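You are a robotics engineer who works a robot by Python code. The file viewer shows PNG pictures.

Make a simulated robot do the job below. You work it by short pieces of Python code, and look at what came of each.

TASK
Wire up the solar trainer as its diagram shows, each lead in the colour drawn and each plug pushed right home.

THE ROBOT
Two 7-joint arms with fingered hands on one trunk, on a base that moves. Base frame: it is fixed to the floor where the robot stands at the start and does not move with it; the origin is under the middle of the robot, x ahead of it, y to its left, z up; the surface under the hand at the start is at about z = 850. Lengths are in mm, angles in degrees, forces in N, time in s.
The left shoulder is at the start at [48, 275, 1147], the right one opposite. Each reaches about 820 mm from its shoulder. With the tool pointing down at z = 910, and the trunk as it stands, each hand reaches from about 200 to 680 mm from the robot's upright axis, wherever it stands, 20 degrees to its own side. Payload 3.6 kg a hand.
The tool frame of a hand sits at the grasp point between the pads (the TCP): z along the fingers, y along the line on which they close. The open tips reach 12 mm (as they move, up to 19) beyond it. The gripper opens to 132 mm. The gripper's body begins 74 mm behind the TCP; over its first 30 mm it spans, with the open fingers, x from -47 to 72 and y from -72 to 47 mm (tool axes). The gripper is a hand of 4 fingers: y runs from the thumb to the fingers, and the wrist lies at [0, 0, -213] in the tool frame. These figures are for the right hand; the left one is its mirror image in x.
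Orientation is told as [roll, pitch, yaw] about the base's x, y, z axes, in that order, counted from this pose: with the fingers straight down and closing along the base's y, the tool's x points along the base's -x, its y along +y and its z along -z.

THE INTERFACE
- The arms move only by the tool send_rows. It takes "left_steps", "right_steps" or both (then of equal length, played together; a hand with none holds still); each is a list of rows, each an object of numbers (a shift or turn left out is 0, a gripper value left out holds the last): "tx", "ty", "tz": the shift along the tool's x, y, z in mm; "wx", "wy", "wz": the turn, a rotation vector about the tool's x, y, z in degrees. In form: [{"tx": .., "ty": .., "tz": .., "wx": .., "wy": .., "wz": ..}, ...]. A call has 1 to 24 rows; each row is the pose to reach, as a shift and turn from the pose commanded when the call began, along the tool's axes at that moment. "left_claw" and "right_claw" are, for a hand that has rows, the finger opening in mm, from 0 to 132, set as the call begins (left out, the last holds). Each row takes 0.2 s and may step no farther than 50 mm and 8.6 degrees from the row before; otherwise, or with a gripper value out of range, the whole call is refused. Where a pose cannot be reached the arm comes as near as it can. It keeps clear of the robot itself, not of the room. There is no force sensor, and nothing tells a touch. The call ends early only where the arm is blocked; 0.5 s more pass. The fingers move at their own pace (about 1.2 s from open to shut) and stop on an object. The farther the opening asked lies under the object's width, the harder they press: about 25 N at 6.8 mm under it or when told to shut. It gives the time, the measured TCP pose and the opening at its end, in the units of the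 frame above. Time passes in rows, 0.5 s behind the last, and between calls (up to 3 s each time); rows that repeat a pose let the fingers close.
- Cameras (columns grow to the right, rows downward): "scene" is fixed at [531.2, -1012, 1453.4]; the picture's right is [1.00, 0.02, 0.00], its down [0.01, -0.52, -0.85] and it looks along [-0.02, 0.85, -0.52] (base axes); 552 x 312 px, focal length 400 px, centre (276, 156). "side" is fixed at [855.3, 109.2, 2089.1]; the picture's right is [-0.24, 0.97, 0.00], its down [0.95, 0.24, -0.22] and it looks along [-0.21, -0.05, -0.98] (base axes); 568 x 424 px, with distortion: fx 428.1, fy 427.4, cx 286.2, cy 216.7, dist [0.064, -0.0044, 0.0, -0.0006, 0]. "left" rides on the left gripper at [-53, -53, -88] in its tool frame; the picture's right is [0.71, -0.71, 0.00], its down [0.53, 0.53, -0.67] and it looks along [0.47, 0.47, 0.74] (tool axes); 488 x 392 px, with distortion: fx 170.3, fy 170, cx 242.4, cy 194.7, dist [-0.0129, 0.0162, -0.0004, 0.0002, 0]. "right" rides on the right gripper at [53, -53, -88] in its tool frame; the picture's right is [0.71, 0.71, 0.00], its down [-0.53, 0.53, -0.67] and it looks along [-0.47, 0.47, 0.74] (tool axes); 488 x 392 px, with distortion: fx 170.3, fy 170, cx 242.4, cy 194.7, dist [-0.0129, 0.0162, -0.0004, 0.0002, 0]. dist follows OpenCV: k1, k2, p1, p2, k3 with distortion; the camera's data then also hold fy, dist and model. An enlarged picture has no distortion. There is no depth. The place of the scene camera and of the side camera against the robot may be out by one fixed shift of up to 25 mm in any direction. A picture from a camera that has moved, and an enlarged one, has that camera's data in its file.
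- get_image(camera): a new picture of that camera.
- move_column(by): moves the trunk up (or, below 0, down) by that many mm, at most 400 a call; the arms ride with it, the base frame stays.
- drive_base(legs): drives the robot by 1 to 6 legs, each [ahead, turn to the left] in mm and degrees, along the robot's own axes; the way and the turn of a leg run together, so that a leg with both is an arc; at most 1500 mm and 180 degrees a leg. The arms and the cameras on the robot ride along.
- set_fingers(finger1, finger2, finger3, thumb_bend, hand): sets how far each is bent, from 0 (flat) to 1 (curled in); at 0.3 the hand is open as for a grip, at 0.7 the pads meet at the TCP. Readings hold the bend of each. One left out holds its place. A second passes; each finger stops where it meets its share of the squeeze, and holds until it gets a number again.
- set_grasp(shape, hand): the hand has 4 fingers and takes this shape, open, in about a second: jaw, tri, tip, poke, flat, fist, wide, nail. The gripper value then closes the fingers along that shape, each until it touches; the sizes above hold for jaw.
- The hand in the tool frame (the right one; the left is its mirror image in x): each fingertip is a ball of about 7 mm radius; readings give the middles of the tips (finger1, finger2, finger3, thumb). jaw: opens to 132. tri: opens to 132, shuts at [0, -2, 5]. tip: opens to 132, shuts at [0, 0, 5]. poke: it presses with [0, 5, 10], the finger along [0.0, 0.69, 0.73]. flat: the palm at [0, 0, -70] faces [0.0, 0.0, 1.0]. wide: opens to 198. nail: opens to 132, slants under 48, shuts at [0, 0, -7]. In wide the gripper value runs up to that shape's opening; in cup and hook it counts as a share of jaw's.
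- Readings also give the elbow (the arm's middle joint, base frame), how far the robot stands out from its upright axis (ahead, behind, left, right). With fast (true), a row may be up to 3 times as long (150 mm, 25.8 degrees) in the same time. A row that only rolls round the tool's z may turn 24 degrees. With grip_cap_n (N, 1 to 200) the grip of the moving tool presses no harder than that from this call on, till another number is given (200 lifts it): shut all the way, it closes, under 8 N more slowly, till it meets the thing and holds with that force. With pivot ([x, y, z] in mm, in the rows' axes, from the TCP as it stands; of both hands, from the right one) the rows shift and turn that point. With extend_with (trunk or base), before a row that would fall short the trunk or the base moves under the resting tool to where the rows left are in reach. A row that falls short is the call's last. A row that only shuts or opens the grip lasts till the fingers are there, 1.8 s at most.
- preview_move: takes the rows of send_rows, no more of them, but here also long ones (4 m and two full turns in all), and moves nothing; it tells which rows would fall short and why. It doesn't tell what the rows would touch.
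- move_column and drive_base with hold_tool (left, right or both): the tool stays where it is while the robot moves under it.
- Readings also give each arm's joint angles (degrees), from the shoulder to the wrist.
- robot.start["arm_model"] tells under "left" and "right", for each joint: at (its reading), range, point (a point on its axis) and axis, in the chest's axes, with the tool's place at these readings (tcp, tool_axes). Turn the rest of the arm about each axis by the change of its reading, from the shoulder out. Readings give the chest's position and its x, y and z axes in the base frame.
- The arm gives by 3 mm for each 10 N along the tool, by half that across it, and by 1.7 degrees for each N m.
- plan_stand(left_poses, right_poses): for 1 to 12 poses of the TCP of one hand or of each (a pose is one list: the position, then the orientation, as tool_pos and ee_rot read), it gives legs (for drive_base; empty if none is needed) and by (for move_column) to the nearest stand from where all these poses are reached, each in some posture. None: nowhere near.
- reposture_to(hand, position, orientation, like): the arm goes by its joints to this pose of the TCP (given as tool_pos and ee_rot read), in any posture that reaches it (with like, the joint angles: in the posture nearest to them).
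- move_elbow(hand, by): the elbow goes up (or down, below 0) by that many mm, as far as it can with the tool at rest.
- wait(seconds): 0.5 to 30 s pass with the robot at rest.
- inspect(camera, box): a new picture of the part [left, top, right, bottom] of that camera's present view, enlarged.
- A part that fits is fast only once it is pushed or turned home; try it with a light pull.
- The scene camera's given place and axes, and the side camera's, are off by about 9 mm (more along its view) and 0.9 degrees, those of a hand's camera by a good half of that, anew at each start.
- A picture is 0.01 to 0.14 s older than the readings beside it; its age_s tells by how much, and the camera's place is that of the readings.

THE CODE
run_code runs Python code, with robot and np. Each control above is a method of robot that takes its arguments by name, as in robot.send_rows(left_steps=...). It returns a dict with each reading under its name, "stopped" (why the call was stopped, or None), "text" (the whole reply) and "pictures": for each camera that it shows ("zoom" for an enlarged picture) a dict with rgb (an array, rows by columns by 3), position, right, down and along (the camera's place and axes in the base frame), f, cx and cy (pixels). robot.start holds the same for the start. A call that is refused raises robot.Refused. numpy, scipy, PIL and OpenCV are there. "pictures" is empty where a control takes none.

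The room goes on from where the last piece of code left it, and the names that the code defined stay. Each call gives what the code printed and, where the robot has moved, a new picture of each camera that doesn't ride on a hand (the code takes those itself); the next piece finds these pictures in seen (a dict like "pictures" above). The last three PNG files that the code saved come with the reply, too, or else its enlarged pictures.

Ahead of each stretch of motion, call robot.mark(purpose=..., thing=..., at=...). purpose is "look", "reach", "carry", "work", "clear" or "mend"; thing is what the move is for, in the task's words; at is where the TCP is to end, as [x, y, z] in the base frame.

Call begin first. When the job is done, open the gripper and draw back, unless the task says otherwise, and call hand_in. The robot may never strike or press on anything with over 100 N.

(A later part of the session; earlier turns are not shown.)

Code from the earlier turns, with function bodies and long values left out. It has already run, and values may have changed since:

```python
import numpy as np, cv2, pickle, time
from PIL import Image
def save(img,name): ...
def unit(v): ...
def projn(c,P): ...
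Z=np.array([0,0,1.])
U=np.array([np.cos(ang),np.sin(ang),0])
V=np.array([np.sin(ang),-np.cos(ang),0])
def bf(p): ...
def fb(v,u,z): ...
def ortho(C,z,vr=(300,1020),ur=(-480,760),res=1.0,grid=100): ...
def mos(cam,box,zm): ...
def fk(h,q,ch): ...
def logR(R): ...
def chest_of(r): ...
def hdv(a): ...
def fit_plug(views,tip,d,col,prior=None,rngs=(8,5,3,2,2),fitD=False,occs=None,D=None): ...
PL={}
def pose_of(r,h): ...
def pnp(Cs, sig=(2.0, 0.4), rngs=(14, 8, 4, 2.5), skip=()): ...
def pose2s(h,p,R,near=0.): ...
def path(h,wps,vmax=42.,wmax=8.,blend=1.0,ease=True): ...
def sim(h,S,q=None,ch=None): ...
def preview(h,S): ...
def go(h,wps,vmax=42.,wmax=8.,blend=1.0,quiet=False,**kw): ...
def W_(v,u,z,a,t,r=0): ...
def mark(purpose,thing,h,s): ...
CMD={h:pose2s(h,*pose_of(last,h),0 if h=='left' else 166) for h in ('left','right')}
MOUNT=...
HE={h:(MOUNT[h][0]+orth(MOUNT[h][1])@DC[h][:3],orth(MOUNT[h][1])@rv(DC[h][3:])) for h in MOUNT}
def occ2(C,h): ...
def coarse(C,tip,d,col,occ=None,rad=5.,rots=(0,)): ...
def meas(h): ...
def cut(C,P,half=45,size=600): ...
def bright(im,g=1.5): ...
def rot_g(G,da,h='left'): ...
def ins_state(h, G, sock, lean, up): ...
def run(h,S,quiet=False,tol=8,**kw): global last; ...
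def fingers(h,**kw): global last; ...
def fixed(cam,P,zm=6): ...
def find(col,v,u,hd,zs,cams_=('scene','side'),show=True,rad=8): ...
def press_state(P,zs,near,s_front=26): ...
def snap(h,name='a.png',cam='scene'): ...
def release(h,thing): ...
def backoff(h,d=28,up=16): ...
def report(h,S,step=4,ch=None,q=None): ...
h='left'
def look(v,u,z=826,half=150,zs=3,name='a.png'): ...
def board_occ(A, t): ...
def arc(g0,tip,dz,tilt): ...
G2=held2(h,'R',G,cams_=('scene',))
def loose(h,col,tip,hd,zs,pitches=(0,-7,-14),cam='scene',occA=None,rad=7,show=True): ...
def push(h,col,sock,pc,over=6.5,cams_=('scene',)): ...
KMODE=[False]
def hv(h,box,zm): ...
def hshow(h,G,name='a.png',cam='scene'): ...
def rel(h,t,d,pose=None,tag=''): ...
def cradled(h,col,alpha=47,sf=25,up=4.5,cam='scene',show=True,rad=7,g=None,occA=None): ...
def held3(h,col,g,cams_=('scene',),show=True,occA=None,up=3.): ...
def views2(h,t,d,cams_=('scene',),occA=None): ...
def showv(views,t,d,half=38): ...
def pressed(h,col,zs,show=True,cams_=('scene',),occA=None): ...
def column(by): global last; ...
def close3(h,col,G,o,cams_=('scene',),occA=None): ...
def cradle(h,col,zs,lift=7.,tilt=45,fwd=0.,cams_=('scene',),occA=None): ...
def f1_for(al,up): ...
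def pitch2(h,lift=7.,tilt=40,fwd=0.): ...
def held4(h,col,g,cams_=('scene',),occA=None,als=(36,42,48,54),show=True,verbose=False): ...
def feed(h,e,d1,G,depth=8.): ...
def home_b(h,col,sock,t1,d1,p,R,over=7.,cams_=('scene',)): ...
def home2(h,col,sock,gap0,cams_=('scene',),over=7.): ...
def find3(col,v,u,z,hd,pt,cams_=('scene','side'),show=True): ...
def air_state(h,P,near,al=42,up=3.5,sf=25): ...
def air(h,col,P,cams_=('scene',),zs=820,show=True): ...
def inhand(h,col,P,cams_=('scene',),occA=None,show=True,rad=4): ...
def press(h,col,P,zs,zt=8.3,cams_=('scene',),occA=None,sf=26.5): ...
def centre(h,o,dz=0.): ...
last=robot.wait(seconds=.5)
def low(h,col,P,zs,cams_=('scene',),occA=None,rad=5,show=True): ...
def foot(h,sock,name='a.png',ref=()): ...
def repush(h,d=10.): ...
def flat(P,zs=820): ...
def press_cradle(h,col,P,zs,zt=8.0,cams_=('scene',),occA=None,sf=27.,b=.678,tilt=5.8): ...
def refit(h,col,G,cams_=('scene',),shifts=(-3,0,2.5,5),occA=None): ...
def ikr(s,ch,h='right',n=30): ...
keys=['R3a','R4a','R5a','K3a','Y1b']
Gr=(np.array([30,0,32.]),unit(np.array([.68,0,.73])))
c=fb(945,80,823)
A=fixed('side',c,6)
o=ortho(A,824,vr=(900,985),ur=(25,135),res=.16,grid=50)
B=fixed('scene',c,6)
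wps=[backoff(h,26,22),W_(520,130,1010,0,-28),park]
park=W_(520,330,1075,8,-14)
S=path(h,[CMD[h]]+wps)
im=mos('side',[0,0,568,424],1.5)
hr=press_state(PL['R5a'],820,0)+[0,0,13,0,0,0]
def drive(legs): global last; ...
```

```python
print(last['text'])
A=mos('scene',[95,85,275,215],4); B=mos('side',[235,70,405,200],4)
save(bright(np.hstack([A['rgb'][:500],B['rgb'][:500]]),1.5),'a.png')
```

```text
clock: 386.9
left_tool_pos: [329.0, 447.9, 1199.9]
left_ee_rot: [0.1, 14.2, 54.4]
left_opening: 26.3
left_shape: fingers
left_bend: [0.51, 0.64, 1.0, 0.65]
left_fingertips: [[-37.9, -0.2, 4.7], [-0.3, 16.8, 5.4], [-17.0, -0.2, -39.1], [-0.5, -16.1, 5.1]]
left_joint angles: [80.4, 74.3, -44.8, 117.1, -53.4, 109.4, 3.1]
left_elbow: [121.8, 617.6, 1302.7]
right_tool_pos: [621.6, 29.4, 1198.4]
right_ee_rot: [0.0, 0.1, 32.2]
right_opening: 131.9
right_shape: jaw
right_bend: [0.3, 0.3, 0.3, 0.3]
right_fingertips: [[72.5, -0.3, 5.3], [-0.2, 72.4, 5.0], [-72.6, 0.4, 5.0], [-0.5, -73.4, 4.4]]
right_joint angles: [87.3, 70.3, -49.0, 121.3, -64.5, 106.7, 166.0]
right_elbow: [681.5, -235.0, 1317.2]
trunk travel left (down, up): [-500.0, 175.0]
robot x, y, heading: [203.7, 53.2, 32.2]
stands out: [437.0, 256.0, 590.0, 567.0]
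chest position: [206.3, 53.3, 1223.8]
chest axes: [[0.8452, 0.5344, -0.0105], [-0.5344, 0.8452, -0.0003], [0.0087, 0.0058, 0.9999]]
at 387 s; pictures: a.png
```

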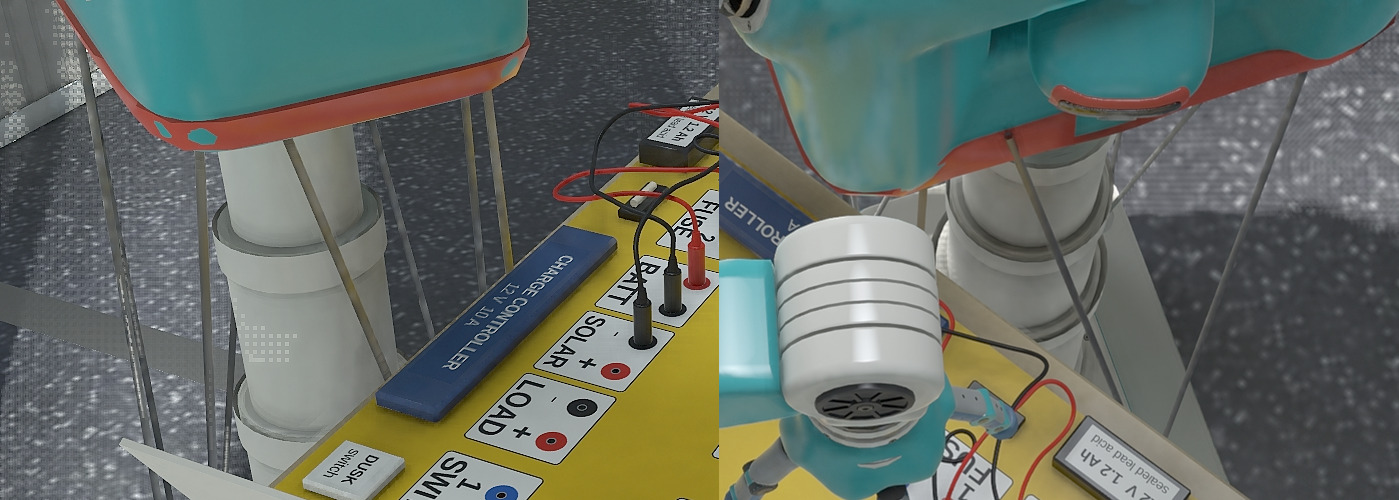

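```python
h='right'; ch2=chest_of(last)
def sh(ch): return bf(fk('right',np.array(last['right_joint angles']),ch)[-1][1]) if False else None
for dz in (-60,0,60,120):
    ch=(ch2[0]+Z*dz,ch2[1]); out=[]
    for k in keys:
        g=press_state(PL[k],820,0); a=ikr(g,ch); b=ikr(g+[0,0,3,0,38,0],ch)
        out.append('%s %s/%s'%(k,*[('m%d'%x[2] if x[1]<1 else 'E%d'%x[1]) for x in (a,b)]))
    out.append('||')
    for s_,ln in (('SW1',0),('LOAD+',0),('SOL+',-15),('LOAD-',7),('SW2',-5),('PB+',-20),('AM-',-10),('LAMP+',20)):
        a=ikr(ins_state('right',Gr,s_,ln,18),ch); out.append('%s %s'%(s_,'m%d'%a[2] if a[1]<1 else 'E%d'%a[1]))
    g=W_(575,50,858,55,5); a=ikr(g,ch); b=ikr(g+[0,0,3,0,38,0],ch); out.append('onboard %s/%s'%tuple(('m%d'%x[2] if x[1]<1 else 'E%d'%x[1]) for x in (a,b)))
    print(dz,' '.join(out))
o=sim(h,[CMD[h]]); print([bf(x).round() for x in o[0][3]])
```

```text
-60 R3a m30/m14 R4a m38/m28 R5a m46/m0 K3a m34/m26 Y1b E101/m30 || SW1 m1 LOAD+ m0 SOL+ m0 LOAD- m0 SW2 m5 PB+ m23 AM- m19 LAMP+ m19 onboard E39/E53
0 R3a m27/m17 R4a m39/m33 R5a m54/m1 K3a m42/m30 Y1b E4/m31 || SW1 m7 LOAD+ m4 SOL+ m4 LOAD- m4 SW2 m11 PB+ m29 AM- m24 LAMP+ m24 onboard E16/E2
60 R3a m21/m12 R4a m37/m36 R5a m60/E7 K3a m52/m33 Y1b m1/m24 || SW1 m15 LOAD+ m13 SOL+ m12 LOAD- m13 SW2 m19 PB+ m36 AM- m32 LAMP+ m32 onboard m4/m6
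120 R3a m8/E33 R4a m33/m27 R5a m46/E33 K3a m58/m22 Y1b m4/m19 || SW1 m25 LOAD+ m23 SOL+ m22 LOAD- m23 SW2 m29 PB+ m46 AM- m41 LAMP+ m41 onboard m9/m10
[array([ 356.,   30., 1225.]), array([ 418.,   13., 1247.]), array([ 507.,   14., 1276.]), array([ 710.,   43., 1355.]), array([ 675.,  129., 1382.]), array([ 555.,  281., 1411.]), array([ 555.,  281., 1356.])]
at 387 s; pictures: none, as the robot has not moved
```

```python
P=find('R',964,-1,4,820); P=flat(P); g=press_state(P,820,0); hov=g+[0,0,13,0,0,0]
for dz in (0,60):
    ch=(ch2[0]+Z*dz,ch2[1])
    for t in (5,20,32,43):
        r=ikr(g+[0,0,3,0,t-5,0],ch); print(dz,t,r[0].round(),round(r[1],1),round(r[2]))
wps=[W_(720,170,1090,120,2),hov+np.r_[-V*25+U*15+Z*70,20,0,0],hov]
S=path(h,[CMD[h]]+wps,wmax=16); o_=report(h,S,2); print(preview(h,S))
S2=S[-1:]+[g+[0,0,3,0,t,0] for t in (0,10,20,30,38)]; o2=report(h,S2,1,q=o_[-1][0]); print(preview(h,S[::2]+S2))
```

```text
found tip [963.5   -1.53 824.55] heading 3.9 pitch -4.7 mid z 827.2 [(0.97, 0.98, 0.89), (0.92, 1.0, 0.84)]
0 5 [ 36.  93. -81.  73. -69.  43. -55.] 0.0 54
0 20 [  35.   98.  -86.   89. -104.   27.  -20.] 0.0 49
0 32 [  23.   98.  -76.   97. -145.   30.   18.] 0.0 19
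0 43 [ -21.   81.  -18.   99. -163.   45.    9.] 0.0 1
60 5 [ 31.  84. -80.  64. -68.  40. -59.] 0.0 62
60 20 [  31.   89.  -86.   80. -108.   23.  -17.] 0.0 56
60 32 [  11.   87.  -63.   87. -149.   30.   16.] 0.0 15
60 43 [ -20.   55.   -0.   88. -164.   45.  -22.] 7.4 0
rows 18 max err 191.0 min margin 0
[ 566  274 1186] [229.   0.] [ 97  77 -65 123 -63  98 167] 0.0 elbow [ 712   29 1353] wrist [ 567  274 1405]
[ 609  245 1159] [198.   1.] [ 153   78 -144  124  -52   68  172] 0.0 elbow [ 639  -27 1471] wrist [ 612  246 1378]
[ 652  216 1132] [168.   1.] [ 144   84 -147  111  -48   73  172] 70.4 elbow [ 667  -40 1433] wrist [ 717  231 1348]
[ 695  186 1105] [137.   2.] [ 131   90 -147   96  -41   74  172] 135.2 elbow [ 687  -54 1393] wrist [ 820  185 1297]
[ 743  149 1067] [108.   2.] [ 116   95 -147   84  -29   69  172] 179.5 elbow [ 699  -76 1353] wrist [ 893   93 1221]
[ 791  106 1019] [82.  3.] [ 100  104 -147   85  -12   49  172] 191.0 elbow [ 691 -122 1321] wrist [ 884  -18 1133]
[838  63 971] [56.  4.] [-43 147 -28 109  45  18 172] 58.0 elbow [ 654   -5 1419] wrist [ 795    3 1166]
[885  22 921] [30.  5.] [-60 147 -20 101  73  14 172] 58.0 elbow [ 678   12 1376] wrist [ 811  -13 1120]
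[916  -1 856] [8. 5.] [-66 127   4  85 127 -21 124] 88.3 elbow [ 689  -81 1338] wrist [ 865  -21 1116]
[922  -4 842] [4. 5.] [-66 127   2  87 127 -18 129] 98.6 elbow [ 690  -80 1339] wrist [ 858  -27 1109]
right hand would fall short: row 4, 5, 6, 7, 8, 9, 10, 11, 12, 13, 14, 15, 16, 17 (row 4: joint 3, 7 at its end (1 is at the shoulder); short by 24.0 mm and 13.0 degrees; another posture of the arm reaches the last pose; with extend_with the robot looks for a place from which the rows are in reach)
rows 6 max err 110.3 min margin 0
[922  -4 842] [4. 5.] [-66 127   2  87 127 -18 129] 98.4 elbow [ 690  -80 1339] wrist [ 858  -28 1109]
[922  -4 832] [4. 5.] [-66 127   1  88 127 -17 129] 101.0 elbow [ 689  -81 1338] wrist [ 851  -30 1104]
[922  -4 832] [ 4. 15.] [-66 136 -10  91 129  -1 135] 109.1 elbow [ 691  -38 1349] wrist [ 841  -38 1101]
[922  -4 832] [ 4. 25.] [-66 128  -3  87  84  -7 172] 110.3 elbow [ 690  -78 1339] wrist [ 855  -48 1104]
[922  -4 832] [ 4. 35.] [-22  77  -8  96  35 -47 168] 0.0 elbow [ 640 -211 1152] wrist [ 797  -13 1011]
[922  -4 832] [ 4. 43.] [-24  54  10  99  18 -54 153] 0.0 elbow [ 577 -217 1058] wrist [773 -15 991]
[922  -4 832] [ 4. 43.] [-24  54  10  99  18 -54 153] 0.0 elbow [ 577 -217 1058] wrist [773 -15 991]
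right hand would fall short: row 3, 4, 5, 6, 7, 8, 9 (row 3: joint 3, 7 at its end (1 is at the shoulder); short by 54.0 mm and 28.0 degrees; another posture of the arm reaches the last pose; with extend_with the robot looks for a place from which the rows are in reach)
at 387 s; pictures: scene, side, b.png
```

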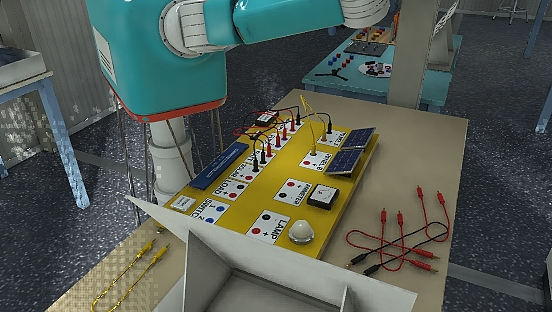

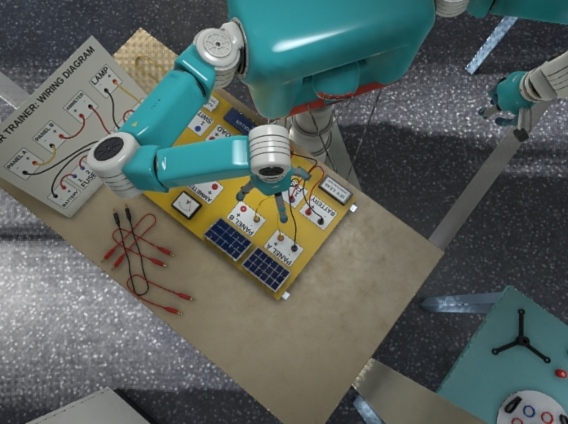

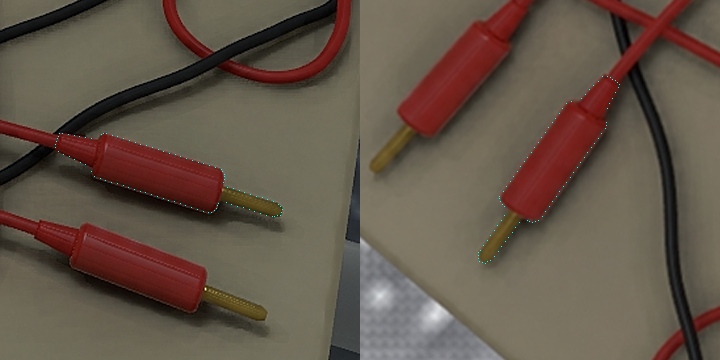

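```python
CMD[h][3]-=360
wps=[W_(720,170,1090,-60,2),hov+np.r_[-V*25+U*15+Z*70,-10,0,0],hov]
S=path(h,[CMD[h]]+wps,wmax=8); o_=report(h,S,2); print(preview(h,S))
S2=S[-1:]+[g+[0,0,3,0,t,0] for t in (0,10,20,30,36)]; o2=report(h,S2,1,q=o_[-1][0]); print(preview(h,S[1::2]+S2))
```

```text
rows 18 max err 0.0 min margin 15
[ 566  274 1186] [-120.    0.] [ 94  77 -61 123 -63  99 157] 0.0 elbow [ 714   33 1346] wrist [ 566  275 1405]
[ 607  246 1161] [-104.    1.] [ 96  87 -71 125 -65  94 130] 0.0 elbow [ 712  -20 1351] wrist [ 607  249 1379]
[ 648  219 1135] [-88.   1.] [ 93  94 -76 125 -69  91 105] 0.0 elbow [ 706  -60 1344] wrist [ 648  223 1353]
[ 689  191 1109] [-72.   2.] [ 89 100 -79 123 -73  88  80] 0.0 elbow [ 699  -93 1338] wrist [ 687  197 1327]
[ 734  157 1075] [-56.   2.] [ 83 106 -83 120 -77  83  54] 0.0 elbow [ 688 -120 1332] wrist [ 729  164 1294]
[ 784  113 1026] [-41.   3.] [ 74 109 -87 115 -81  73  27] 0.0 elbow [ 679 -140 1328] wrist [ 775  120 1244]
[833  68 976] [-25.   4.] [ 66 110 -90 106 -82  62   1] 0.0 elbow [ 679 -144 1322] wrist [ 820   74 1193]
[882  24 924] [-10.   5.] [ 57 106 -93  93 -77  51 -27] 0.0 elbow [ 689 -135 1305] wrist [ 865   27 1141]
[916  -1 857] [2. 5.] [ 47  97 -93  78 -68  43 -52] 0.0 elbow [ 707 -112 1263] wrist [ 897   -2 1075]
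[922  -4 842] [4. 5.] [ 44  94 -91  74 -66  42 -56] 0.0 elbow [ 710 -108 1250] wrist [ 903   -6 1059]
every row is in reach
rows 6 max err 0.0 min margin 0
[922  -4 842] [4. 5.] [ 43  94 -90  74 -67  42 -56] 0.0 elbow [ 710 -109 1249] wrist [ 903   -6 1059]
[922  -4 832] [4. 5.] [ 41  93 -89  73 -67  41 -56] 0.0 elbow [ 711 -107 1241] wrist [ 903   -6 1049]
[922  -4 832] [ 4. 15.] [ 42  97 -92  84 -87  29 -35] 0.0 elbow [ 705 -119 1257] wrist [ 865   -8 1043]
[922  -4 832] [ 4. 25.] [  39   98  -92   92 -123   25   -1] 0.0 elbow [ 701 -128 1261] wrist [ 830  -11 1030]
[922  -4 832] [ 4. 35.] [  27   98  -82   98 -155   31   28] 0.0 elbow [ 697 -138 1252] wrist [ 797  -13 1011]
[922  -4 832] [ 4. 41.] [   0   94  -51  100 -164   39   29] 0.0 elbow [ 683 -165 1224] wrist [779 -14 997]
[922  -4 832] [ 4. 41.] [   0   94  -51  100 -164   39   29] 0.0 elbow [ 683 -165 1224] wrist [779 -14 997]
every row is in reach
at 387 s; pictures: scene, side
```

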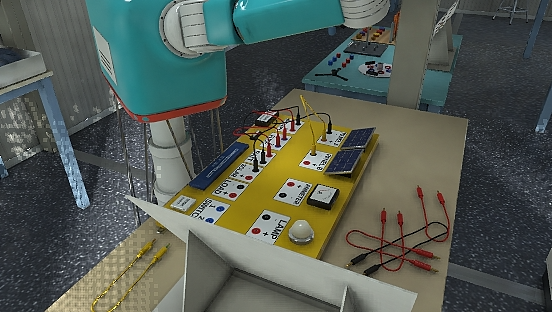

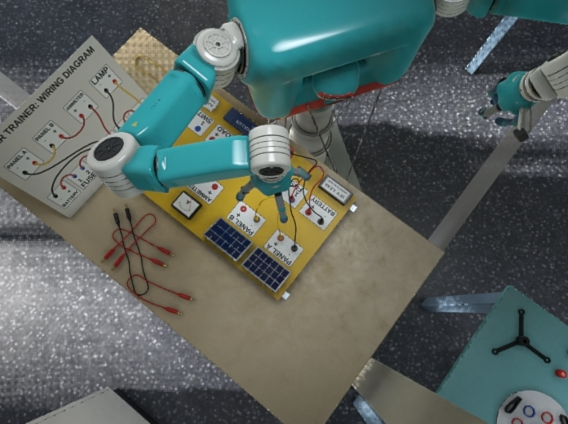

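```python
KMODE[0]=False
mark('reach','red lead for LOAD + to SWITCH 1',h,hov)
fingers(h,finger1=.512,finger2=.645,finger3=1.0,thumb_bend=.645)
print(last['right_fingertips'],last['right_bend'])
B=hv(h,[190,100,310,240],4); p,R=pose_of(last,h); im=B['rgb'].copy()
for t in np.array(last[h+'_fingertips']):
    w=p+R@t; c=projn(B,w); r=B['f']*7.5/((w-B['position'])@B['along']); cv2.circle(im,(int(c[0]),int(c[1])),int(r),(0,255,0),1)
hl='left'; Bl=hv(hl,[178,100,298,240],4); pl,Rl=pose_of(last,hl); il=Bl['rgb'].copy()
for t in np.array(last[hl+'_fingertips']):
    w=pl+Rl@t; c=projn(Bl,w); r=Bl['f']*7.5/((w-Bl['position'])@Bl['along']); cv2.circle(il,(int(c[0]),int(c[1])),int(r),(0,255,0),1)
n=min(im.shape[0],il.shape[0]); save(bright(np.hstack([im[:n],il[:n,::-1]]),1.3),'a.png')
Bw=hv(h,[100,40,400,330],2.6); x,info,cov,E=pnp([Bw],sig=(2.,.6)); print(x.round(2),len(info))
print(HE['right'][0],HE['left'][0],MOUNT['right'][0], np.degrees(logR(HE['right'][1].T@MOUNT['right'][1])), np.degrees(logR(HE['left'][1].T@MOUNT['left'][1])))
```

```text
t 388.8 f1 r 38.1 z 4.6 | f2 16.9 z 5.3 | th -17.4 z 6.3 [0.51, 0.64, 0.8, 0.64]
[[38.1, 0.0, 4.6], [0.1, 16.9, 5.3], [5.8, -0.1, -7.9], [0.3, -17.4, 6.3]] [0.51, 0.64, 0.8, 0.64]
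[-0.44  0.57 -0.45  0.09 -0.   -0.19] 7
[ 52.41 -50.19 -86.12] [-51.65 -50.72 -88.64] [ 53. -53. -88.] [-0.26  0.24  0.03] [0.17 0.43 0.3 ]
at 389 s; pictures: scene, side, a.png
```

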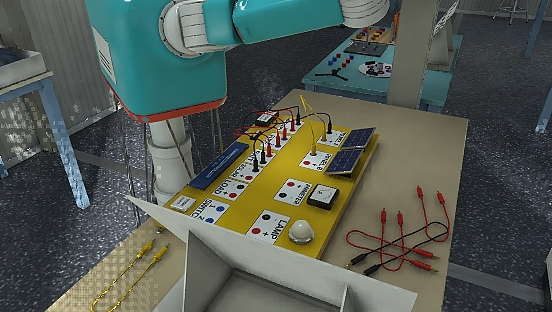

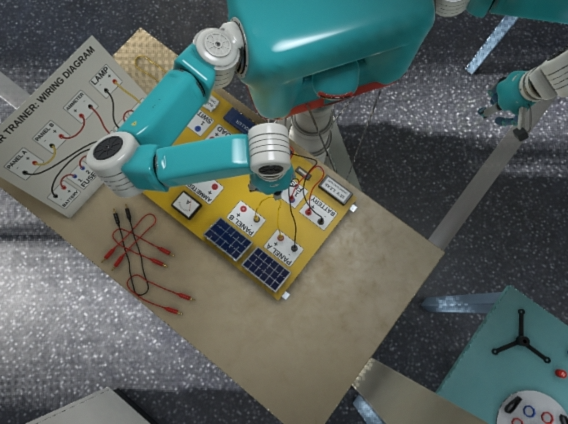

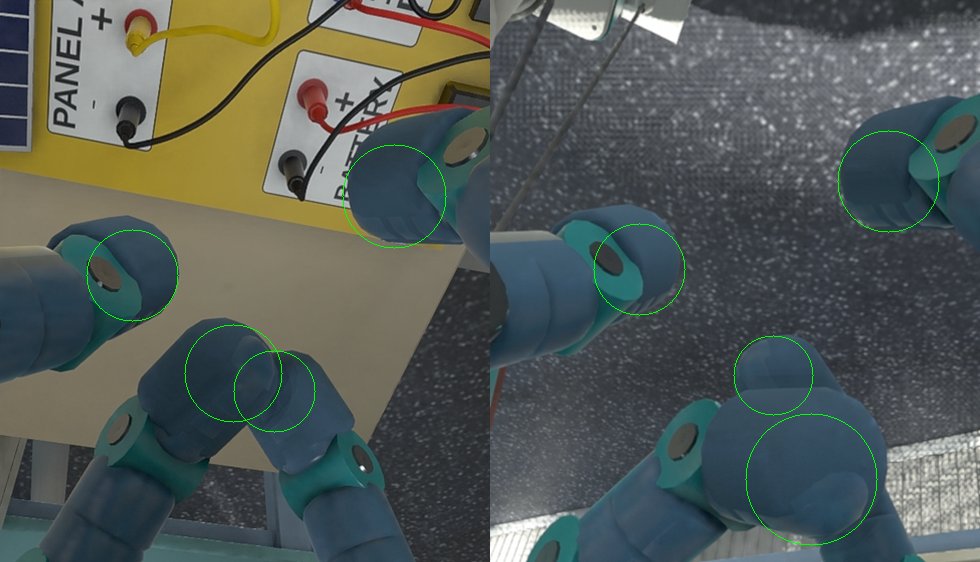

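```python
KMODE[0]=True
hov=g+[0,0,16,0,0,0]; wps[-1]=hov
go(h,wps); print(last['right_fingertips'],last['right_bend'])
P0=P; P=low(h,'R',P0,820.9)
```

```text
t 393.5 at [923.2  -4.8 847.5] [ 3.7  5.2 -0.1] err [ 1.6 -0.4  2.8] q [ 30  95 -73  76 -72  46 -53]
[[38.1, 0.0, 4.6], [0.1, 16.9, 5.3], [17.3, 0.1, -38.8], [-0.8, -16.8, 4.8]] [0.51, 0.64, 1.0, 0.64]
low [(0.95, 0.7, 0.32)] moved [0.2 1.2 1.2] t 393.5 al 5.6 side -2.0 sf 25.2 up -20.4 y -0.5 sep 33.7 r1 38.1
   pin y at finger 1: -1.7
at 394 s; pictures: scene, side, a.png
```

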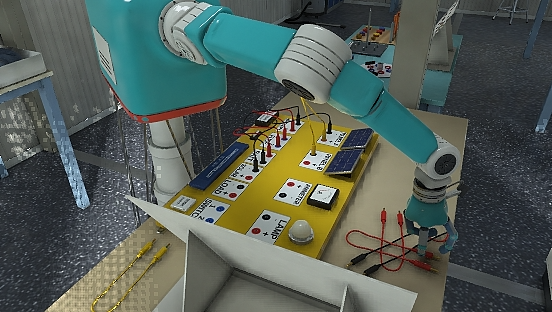

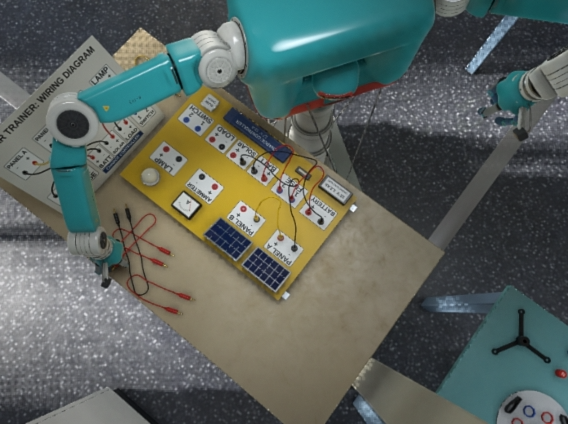

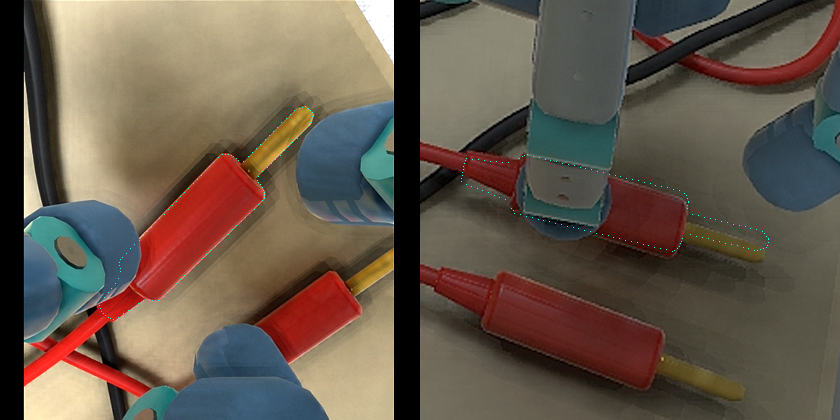

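```python
Pt=(fb(963.5,-1.53,824.6),hdv(3.9)*np.cos(.082)-Z*np.sin(.082))
def low2(h,col,P,cams_=('scene',),occA=None,rad=4):
    views,occs=views2(h,*P,cams_,occA)
    box=[184,100,282,222] if h=='left' else [203,100,301,222]
    B=hv(h,box,4.9); views[0]=B; occs[0]=occ2(B,h)
    t0,d0=coarse(B,P[0],P[1],col,occs[0],rad=rad,rots=(-6,-3,0,3,6)); zm=(P[0]-P[1]*32)[2]
    r_=unit(t0-d0*32-B['position']); t0=t0+r_*(zm-(t0-d0*32)[2])/r_[2]
    t1,d1,q=fit_plug([B],t0,d0,col,prior=lambda t,d_:[(t[2]-d_[2]*32-zm)/.3,(d_[2]-P[1][2])/.01],occs=occs[:1],rngs=(6,4,3,2))
    G,o=rel(h,t1,d1,tag='low %s moved %s'%(q,bf(t1-P[0]).round(1))); print('   pin y at finger 1: %.1f'%(G[0]-G[1]*6)[1])
    showv(views,t1,d1,42); return t1,d1
P=low2(h,'R',Pt); i0=np.array(Image.open('a.png'))
def press_cradle(h,col,P,zs,zt=8.0,cams_=('scene',),occA=None,sf=26.5,b=.678,tilt=5.8):
    tgt=press_state(P,zs,CMD[h][3],sf); err=(CMD[h]-meas(h)); tgt[:2]+=err[:2]; tgt[2]=zs+zt+np.clip(err[2],-3,3)*.8; tgt[4]=tilt+np.clip(err[4],-.5,.5)*.7
    a=tgt.copy(); a[2]+=7.5
    run(h,[a,a*.5+tgt*.5,tgt])
    fingers(h,finger2=b,thumb_bend=b)
    return pressed(h,col,zs,cams_=cams_,occA=occA)
assert np.linalg.norm(P[0]-Pt[0])<2.5
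G,o=press_cradle(h,'R',P,820); save(np.vstack([i0,np.array(Image.open('a.png'))]),'a.png')
```

```text
low [(0.98, 0.7, 0.62)] moved [0.3 0.2 0.3] t 393.5 al 9.8 side -0.1 sf 26.8 up -19.7 y -0.9 sep 33.7 r1 38.1
   pin y at finger 1: -0.9
t 394.4 at [921.1  -3.9 829.1] [3.8 5.6 0. ] err [ 1.4 -0.1  3.4] q [ 33  94 -78  75 -72  43 -53]
t 395.3 f1 r 38.1 z 4.6 | f2 11.9 z 4.8 | th -11.7 z 6.4 [0.51, 0.67, 1.0, 0.67]
pressed(14) [(0.25, 0.68, 0.72), (0.21, 0.51, 0.08)] t 395.3 al 20.1 side 0.9 sf 26.8 up 3.3 y 0.3 sep 23.6 r1 38.1
at 395 s; pictures: scene, side, a.png
```

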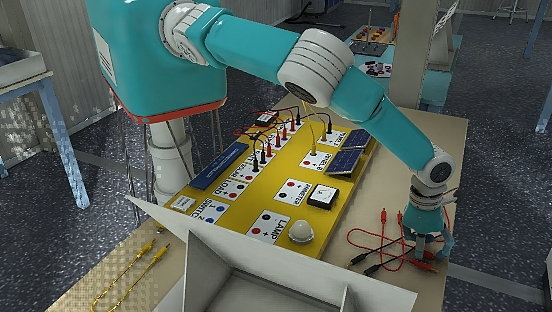

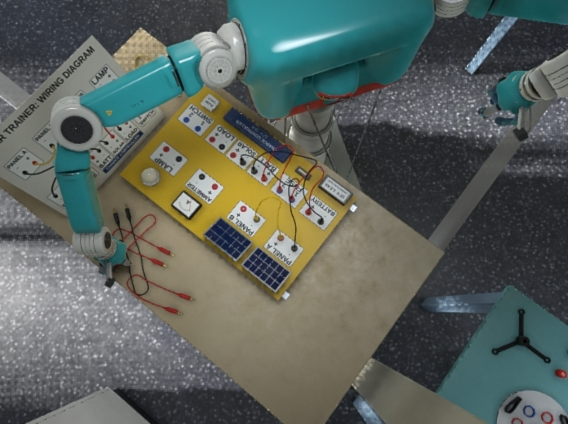

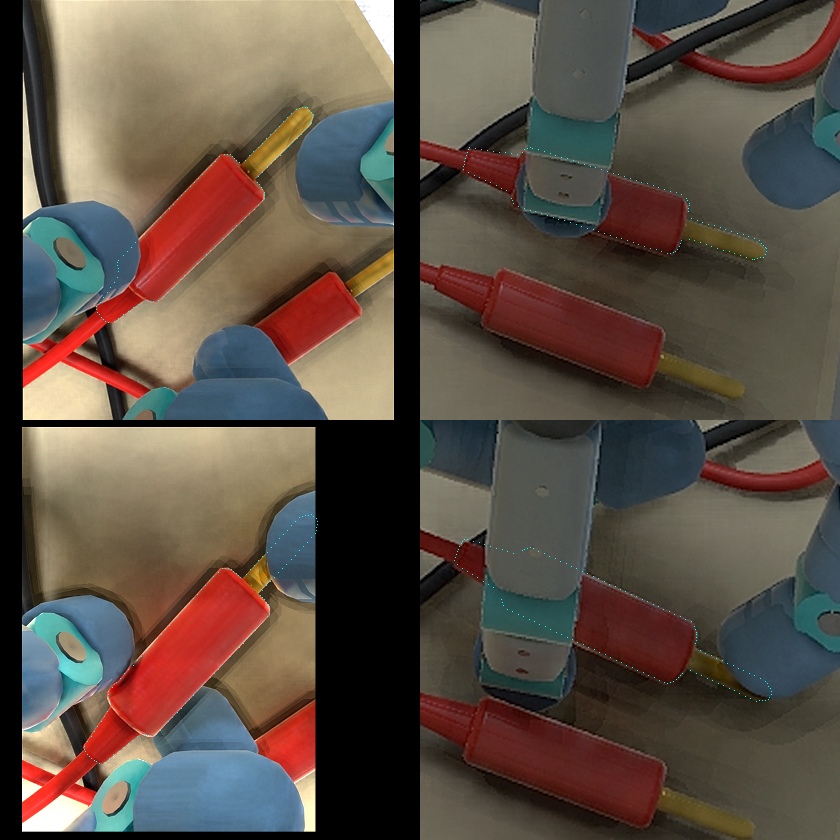

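```python
pitch2(h,12.,38); G,o=held4(h,'R',rot_g(G,17,h),als=(30,36,42),verbose=True)
```

```text
t 397.0 at [920.3  -4.  840.9] [ 3.8 37.9  0.2] err [ 0.5 -0.3  3.1] q [  21  100  -76  102 -160   35   33]
  30 1.78 [(0.17, 0.62, 0.01), (0.12, 0.12, 0.18)] t 397.0 al 31.3 side 1.6 sf 23.6 up 3.4 y 0.2 sep 23.6 r1 38.1
  36 4.32 [(0.15, 0.77, 0.68), (0.85, 0.8, 0.28)] t 397.0 al 35.8 side 3.9 sf 26.4 up 3.2 y 0.3 sep 23.6 r1 38.1
  42 4.07 [(0.16, 0.64, 0.68), (0.88, 0.79, 0.28)] t 397.0 al 35.7 side 4.0 sf 26.5 up 3.2 y 0.3 sep 23.6 r1 38.1
grip [(0.15, 0.77, 0.68), (0.85, 0.8, 0.28)] t 397.0 al 35.8 side 3.9 sf 26.4 up 3.2 y 0.3 sep 23.6 r1 38.1
at 397 s; pictures: scene, side, a.png
```

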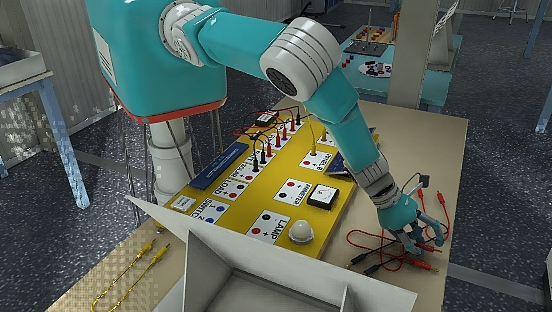

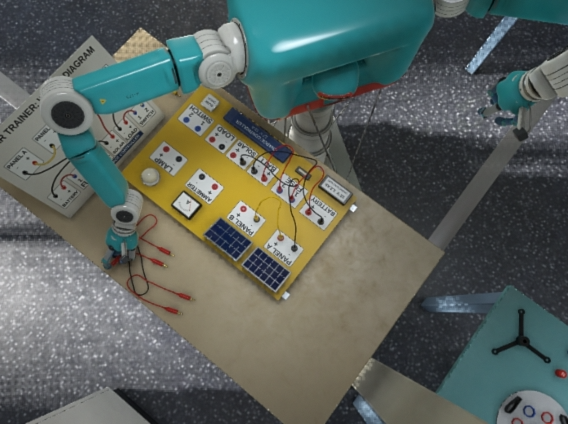

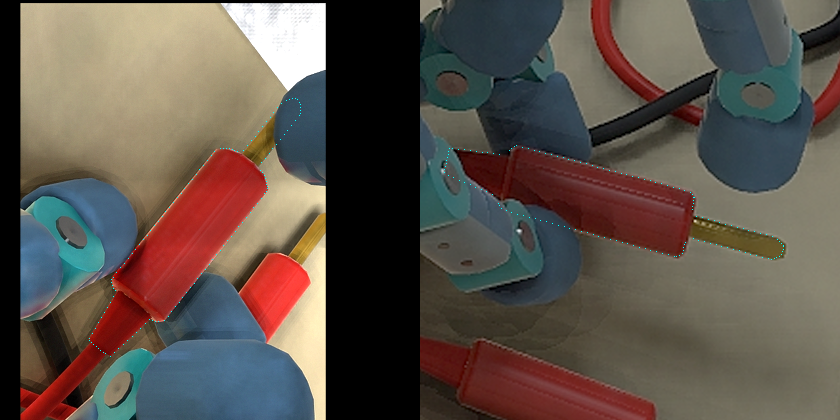

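```python
fingers(h,finger1=.608); G,o=held4(h,'R',rot_g(G,7,h),als=(38,44,50),show=False)
assert o['up']>.4
fingers(h,finger2=.683,thumb_bend=.683); G,o=held4(h,'R',G,als=(40,45,50))
wps=[W_(905,-4,890,4,30),W_(850,-10,1000,4,20),W_(815,-15,1085,4,15)]
S=path(h,[CMD[h]]+wps,vmax=28); o_=report(h,S,2); print(preview(h,S))
```

```text
t 397.8 f1 r 23.2 z 6.0 | f2 11.9 z 4.8 | th -11.7 z 6.4 [0.6, 0.67, 1.0, 0.67]
grip [(0.36, 0.48, 0.69), (0.97, 0.55, 0.45)] t 397.8 al 42.0 side 4.2 sf 26.3 up 2.7 y 0.5 sep 23.6 r1 23.2
t 399.1 f1 r 23.2 z 6.0 | f2 8.9 z 4.2 | th -8.9 z 5.0 [0.6, 0.69, 1.0, 0.68]
grip [(0.39, 0.58, 0.49), (0.69, 0.02, 0.11)] t 399.1 al 51.1 side 3.2 sf 25.8 up 5.7 y -0.1 sep 17.8 r1 23.2
rows 11 max err 0.0 min margin 8
[916  -4 851] [ 4. 36.] [  19  102  -73  103 -154   34   27] 0.0 elbow [ 690 -148 1264] wrist [ 788  -12 1028]
[898  -5 903] [ 4. 29.] [  22  111  -71  109 -130   31    7] 0.0 elbow [ 673 -156 1315] wrist [ 793  -12 1094]
[874  -7 952] [ 4. 24.] [  23  121  -68  115 -110   32   -8] 0.0 elbow [ 649 -161 1360] wrist [ 784  -14 1151]
[ 850  -10 1001] [ 4. 20.] [ 26 129 -67 118 -91  35 -23] 0.0 elbow [ 618 -166 1397] wrist [ 775  -15 1206]
[ 829  -13 1052] [ 4. 17.] [ 35 136 -67 121 -77  43 -35] 0.0 elbow [ 584 -180 1417] wrist [ 765  -17 1261]
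[ 815  -15 1085] [ 4. 15.] [ 44 139 -69 121 -73  53 -39] 0.0 elbow [ 565 -198 1415] wrist [ 759  -19 1296]
[ 815  -15 1085] [ 4. 15.] [ 44 139 -69 121 -73  53 -39] 0.0 elbow [ 565 -198 1415] wrist [ 759  -19 1296]
every row is in reach
at 399 s; pictures: scene, side, a.png
```

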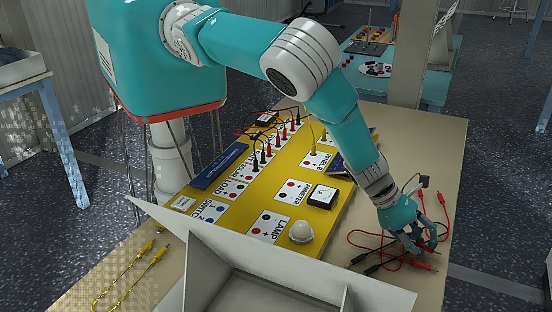

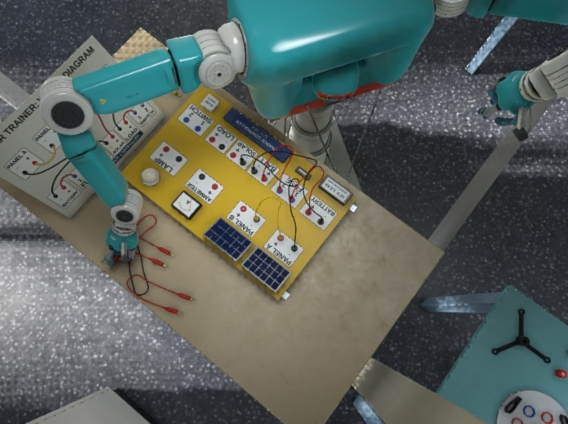

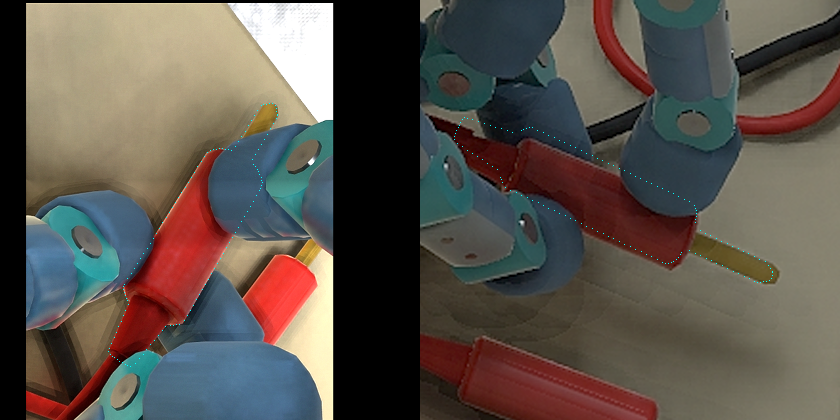

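```python
import inspect as I_
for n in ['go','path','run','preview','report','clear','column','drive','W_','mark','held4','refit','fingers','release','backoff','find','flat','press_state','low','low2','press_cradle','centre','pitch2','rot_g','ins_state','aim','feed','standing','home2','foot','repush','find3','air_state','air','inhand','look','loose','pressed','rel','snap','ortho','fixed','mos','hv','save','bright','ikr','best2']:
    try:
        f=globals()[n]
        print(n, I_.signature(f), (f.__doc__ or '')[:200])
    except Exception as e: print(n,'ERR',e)
print(CMD, meas(h))
```

```text
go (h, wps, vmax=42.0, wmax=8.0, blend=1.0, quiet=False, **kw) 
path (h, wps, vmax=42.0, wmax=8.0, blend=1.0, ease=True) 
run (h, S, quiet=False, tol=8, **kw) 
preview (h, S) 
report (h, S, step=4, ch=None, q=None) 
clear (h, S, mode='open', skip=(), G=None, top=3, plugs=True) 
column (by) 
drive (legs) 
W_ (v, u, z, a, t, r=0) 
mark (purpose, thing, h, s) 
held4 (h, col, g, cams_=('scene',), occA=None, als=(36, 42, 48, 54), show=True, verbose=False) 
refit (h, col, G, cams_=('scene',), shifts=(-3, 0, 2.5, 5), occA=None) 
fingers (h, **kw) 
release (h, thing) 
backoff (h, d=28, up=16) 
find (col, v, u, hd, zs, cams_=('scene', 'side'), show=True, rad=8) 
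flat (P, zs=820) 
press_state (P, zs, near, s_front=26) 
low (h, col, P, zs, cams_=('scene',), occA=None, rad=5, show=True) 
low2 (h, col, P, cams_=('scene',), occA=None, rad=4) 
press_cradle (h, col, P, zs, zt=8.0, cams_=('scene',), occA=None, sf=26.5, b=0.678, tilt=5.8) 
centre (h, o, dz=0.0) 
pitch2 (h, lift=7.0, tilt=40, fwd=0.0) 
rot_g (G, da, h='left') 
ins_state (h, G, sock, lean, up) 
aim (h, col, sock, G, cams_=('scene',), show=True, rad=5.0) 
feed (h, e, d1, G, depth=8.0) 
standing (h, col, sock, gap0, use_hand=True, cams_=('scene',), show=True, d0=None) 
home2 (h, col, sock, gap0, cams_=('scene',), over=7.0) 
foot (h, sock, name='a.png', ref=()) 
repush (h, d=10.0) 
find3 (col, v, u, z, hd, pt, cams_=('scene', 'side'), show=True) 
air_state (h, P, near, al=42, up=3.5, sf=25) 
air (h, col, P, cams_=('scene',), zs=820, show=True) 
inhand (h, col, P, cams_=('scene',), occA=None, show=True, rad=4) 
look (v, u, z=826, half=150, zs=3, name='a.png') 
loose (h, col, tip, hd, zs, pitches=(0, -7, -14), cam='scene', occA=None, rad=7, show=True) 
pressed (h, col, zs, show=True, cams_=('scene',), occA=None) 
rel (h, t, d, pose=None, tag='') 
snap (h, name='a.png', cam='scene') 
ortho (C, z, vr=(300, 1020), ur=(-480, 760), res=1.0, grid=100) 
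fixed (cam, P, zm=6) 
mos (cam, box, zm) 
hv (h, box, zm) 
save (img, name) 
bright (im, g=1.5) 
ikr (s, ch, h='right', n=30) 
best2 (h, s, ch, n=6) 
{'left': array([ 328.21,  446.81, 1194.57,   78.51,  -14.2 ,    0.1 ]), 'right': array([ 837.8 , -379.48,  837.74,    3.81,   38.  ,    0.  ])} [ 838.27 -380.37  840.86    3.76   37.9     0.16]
at 399 s; pictures: none, as the robot has not moved
```

```python
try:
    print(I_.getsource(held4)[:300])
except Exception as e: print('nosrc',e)
print(G)
G2,o=refit(h,'red',G)
print(G2,o)
print({k:last[k] for k in last if k not in ('pictures','text')})
print(last['text'])
```

```text
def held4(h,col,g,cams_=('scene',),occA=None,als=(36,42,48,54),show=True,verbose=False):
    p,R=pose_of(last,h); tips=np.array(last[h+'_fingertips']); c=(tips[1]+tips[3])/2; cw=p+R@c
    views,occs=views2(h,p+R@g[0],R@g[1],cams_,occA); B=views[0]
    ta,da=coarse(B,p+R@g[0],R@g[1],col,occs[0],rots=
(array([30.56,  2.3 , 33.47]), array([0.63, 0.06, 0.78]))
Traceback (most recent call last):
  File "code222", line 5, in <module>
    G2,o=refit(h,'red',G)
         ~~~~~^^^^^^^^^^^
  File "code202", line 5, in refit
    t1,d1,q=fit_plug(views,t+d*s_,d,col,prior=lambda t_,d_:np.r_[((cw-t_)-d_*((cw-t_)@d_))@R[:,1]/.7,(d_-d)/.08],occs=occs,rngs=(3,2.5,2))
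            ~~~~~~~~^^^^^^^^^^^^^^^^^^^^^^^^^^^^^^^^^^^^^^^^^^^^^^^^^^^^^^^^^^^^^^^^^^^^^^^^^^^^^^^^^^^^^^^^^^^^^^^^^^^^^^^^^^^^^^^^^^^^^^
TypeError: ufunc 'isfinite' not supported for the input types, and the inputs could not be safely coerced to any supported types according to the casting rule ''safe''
at 399 s; pictures: 1968_zoom.png, 1969_zoom.png, 1970_zoom.png
```

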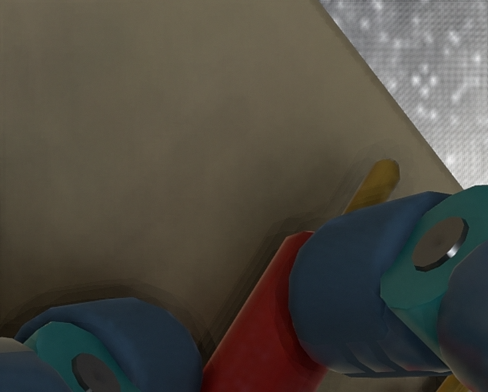

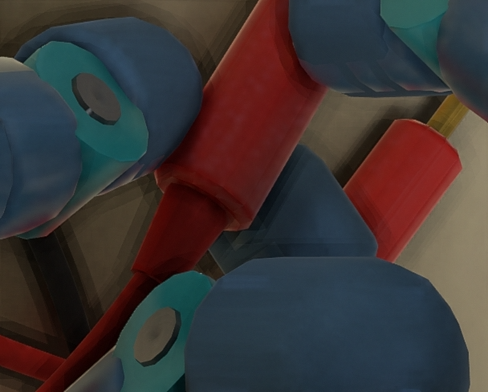

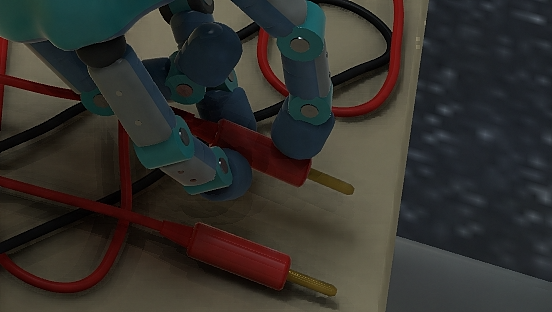

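```python
import re
G2,o=refit(h,'R',G); i0=np.array(Image.open('a.png'))
G3,o3=held4(h,'R',G)
print(last[h+'_bend'],last[h+'_fingertips'])
look(880,30,826,170,name='b.png')
```

```text
refit [(0.39, 0.58, 0.5), (0.67, 0.02, 0.07)] t 399.1 al 51.2 side 3.3 sf 25.8 up 5.8 y -0.1 sep 17.8 r1 23.2
grip [(0.39, 0.57, 0.49), (0.64, 0.02, 0.07)] t 399.1 al 51.1 side 3.2 sf 25.8 up 5.7 y -0.1 sep 17.8 r1 23.2
[0.6, 0.69, 1.0, 0.68] [[23.2, 0.1, 6.0], [-0.4, 8.9, 4.2], [17.3, 0.1, -38.8], [0.2, -8.9, 5.0]]
at 399 s; pictures: a.png, b.png
```

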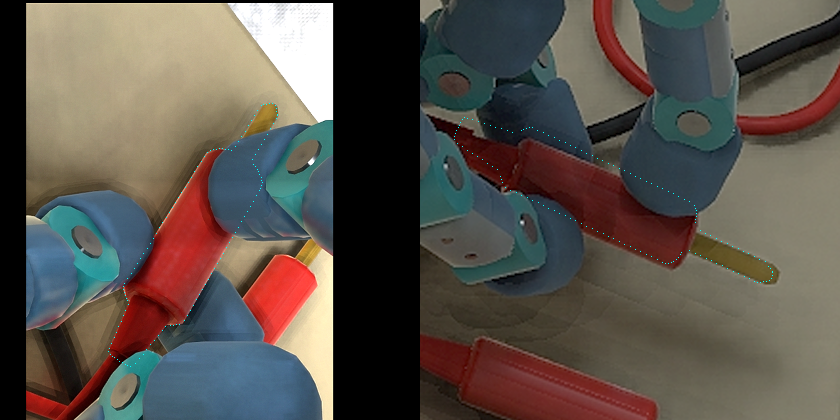

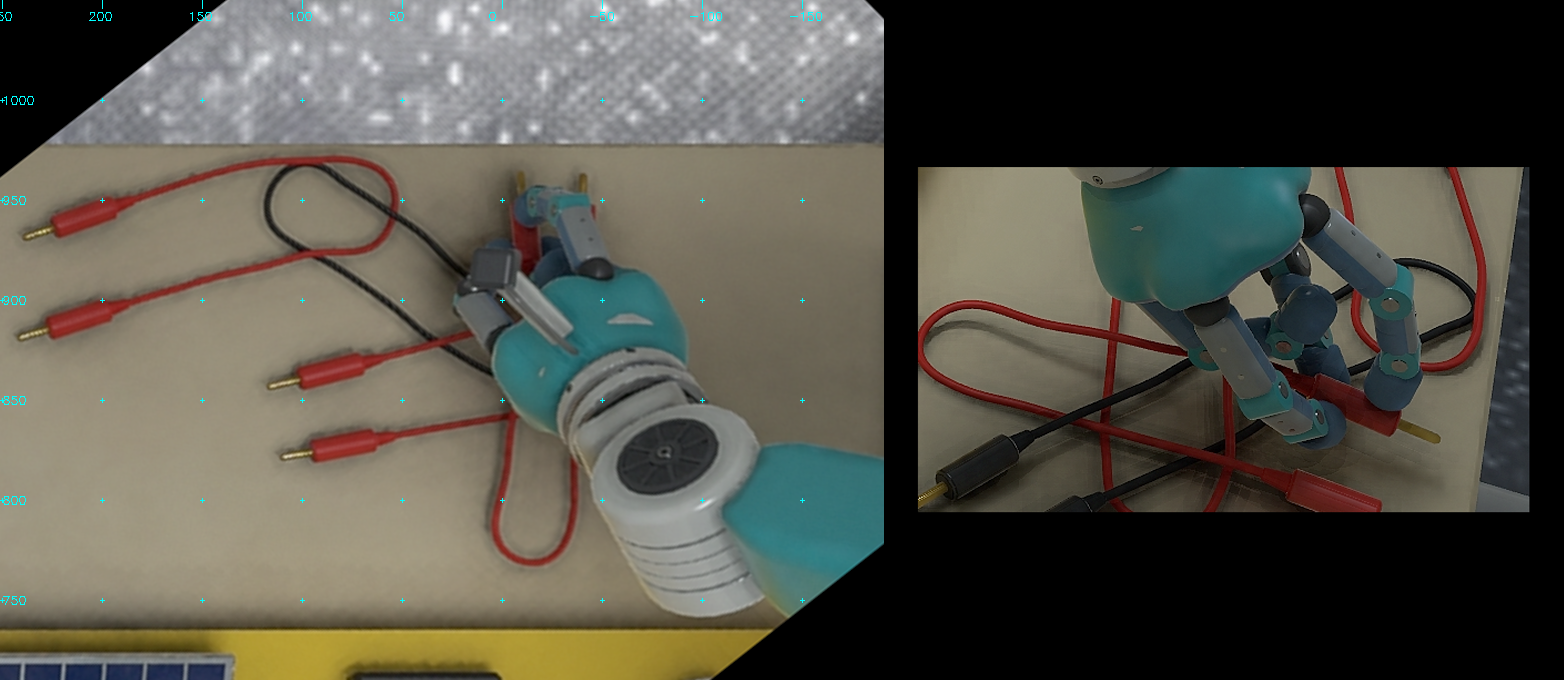

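```python
G=G3
wps=[W_(905,-4,890,4,30),W_(850,-10,1000,4,20),W_(815,-15,1085,4,15)]
mark('carry','red lead LOAD+ to switch, first plug',h,wps[-1])
go(h,wps,vmax=28)
look(850,0,826,190,name='b.png')
A=mos('scene',[250,60,552,312],2); save(bright(A['rgb'],1.4),'c.png')
snap(h,'a.png',cam=None);
```

```text
t 402.2 at [ 816.9  -16.5 1086.1] [ 3.8 15.1 -0.1] err [ 1.9 -1.5  1.1] q [ 39 140 -66 121 -71  50 -40]
at 406 s; pictures: scene, side, b.png, c.png, a.png
```

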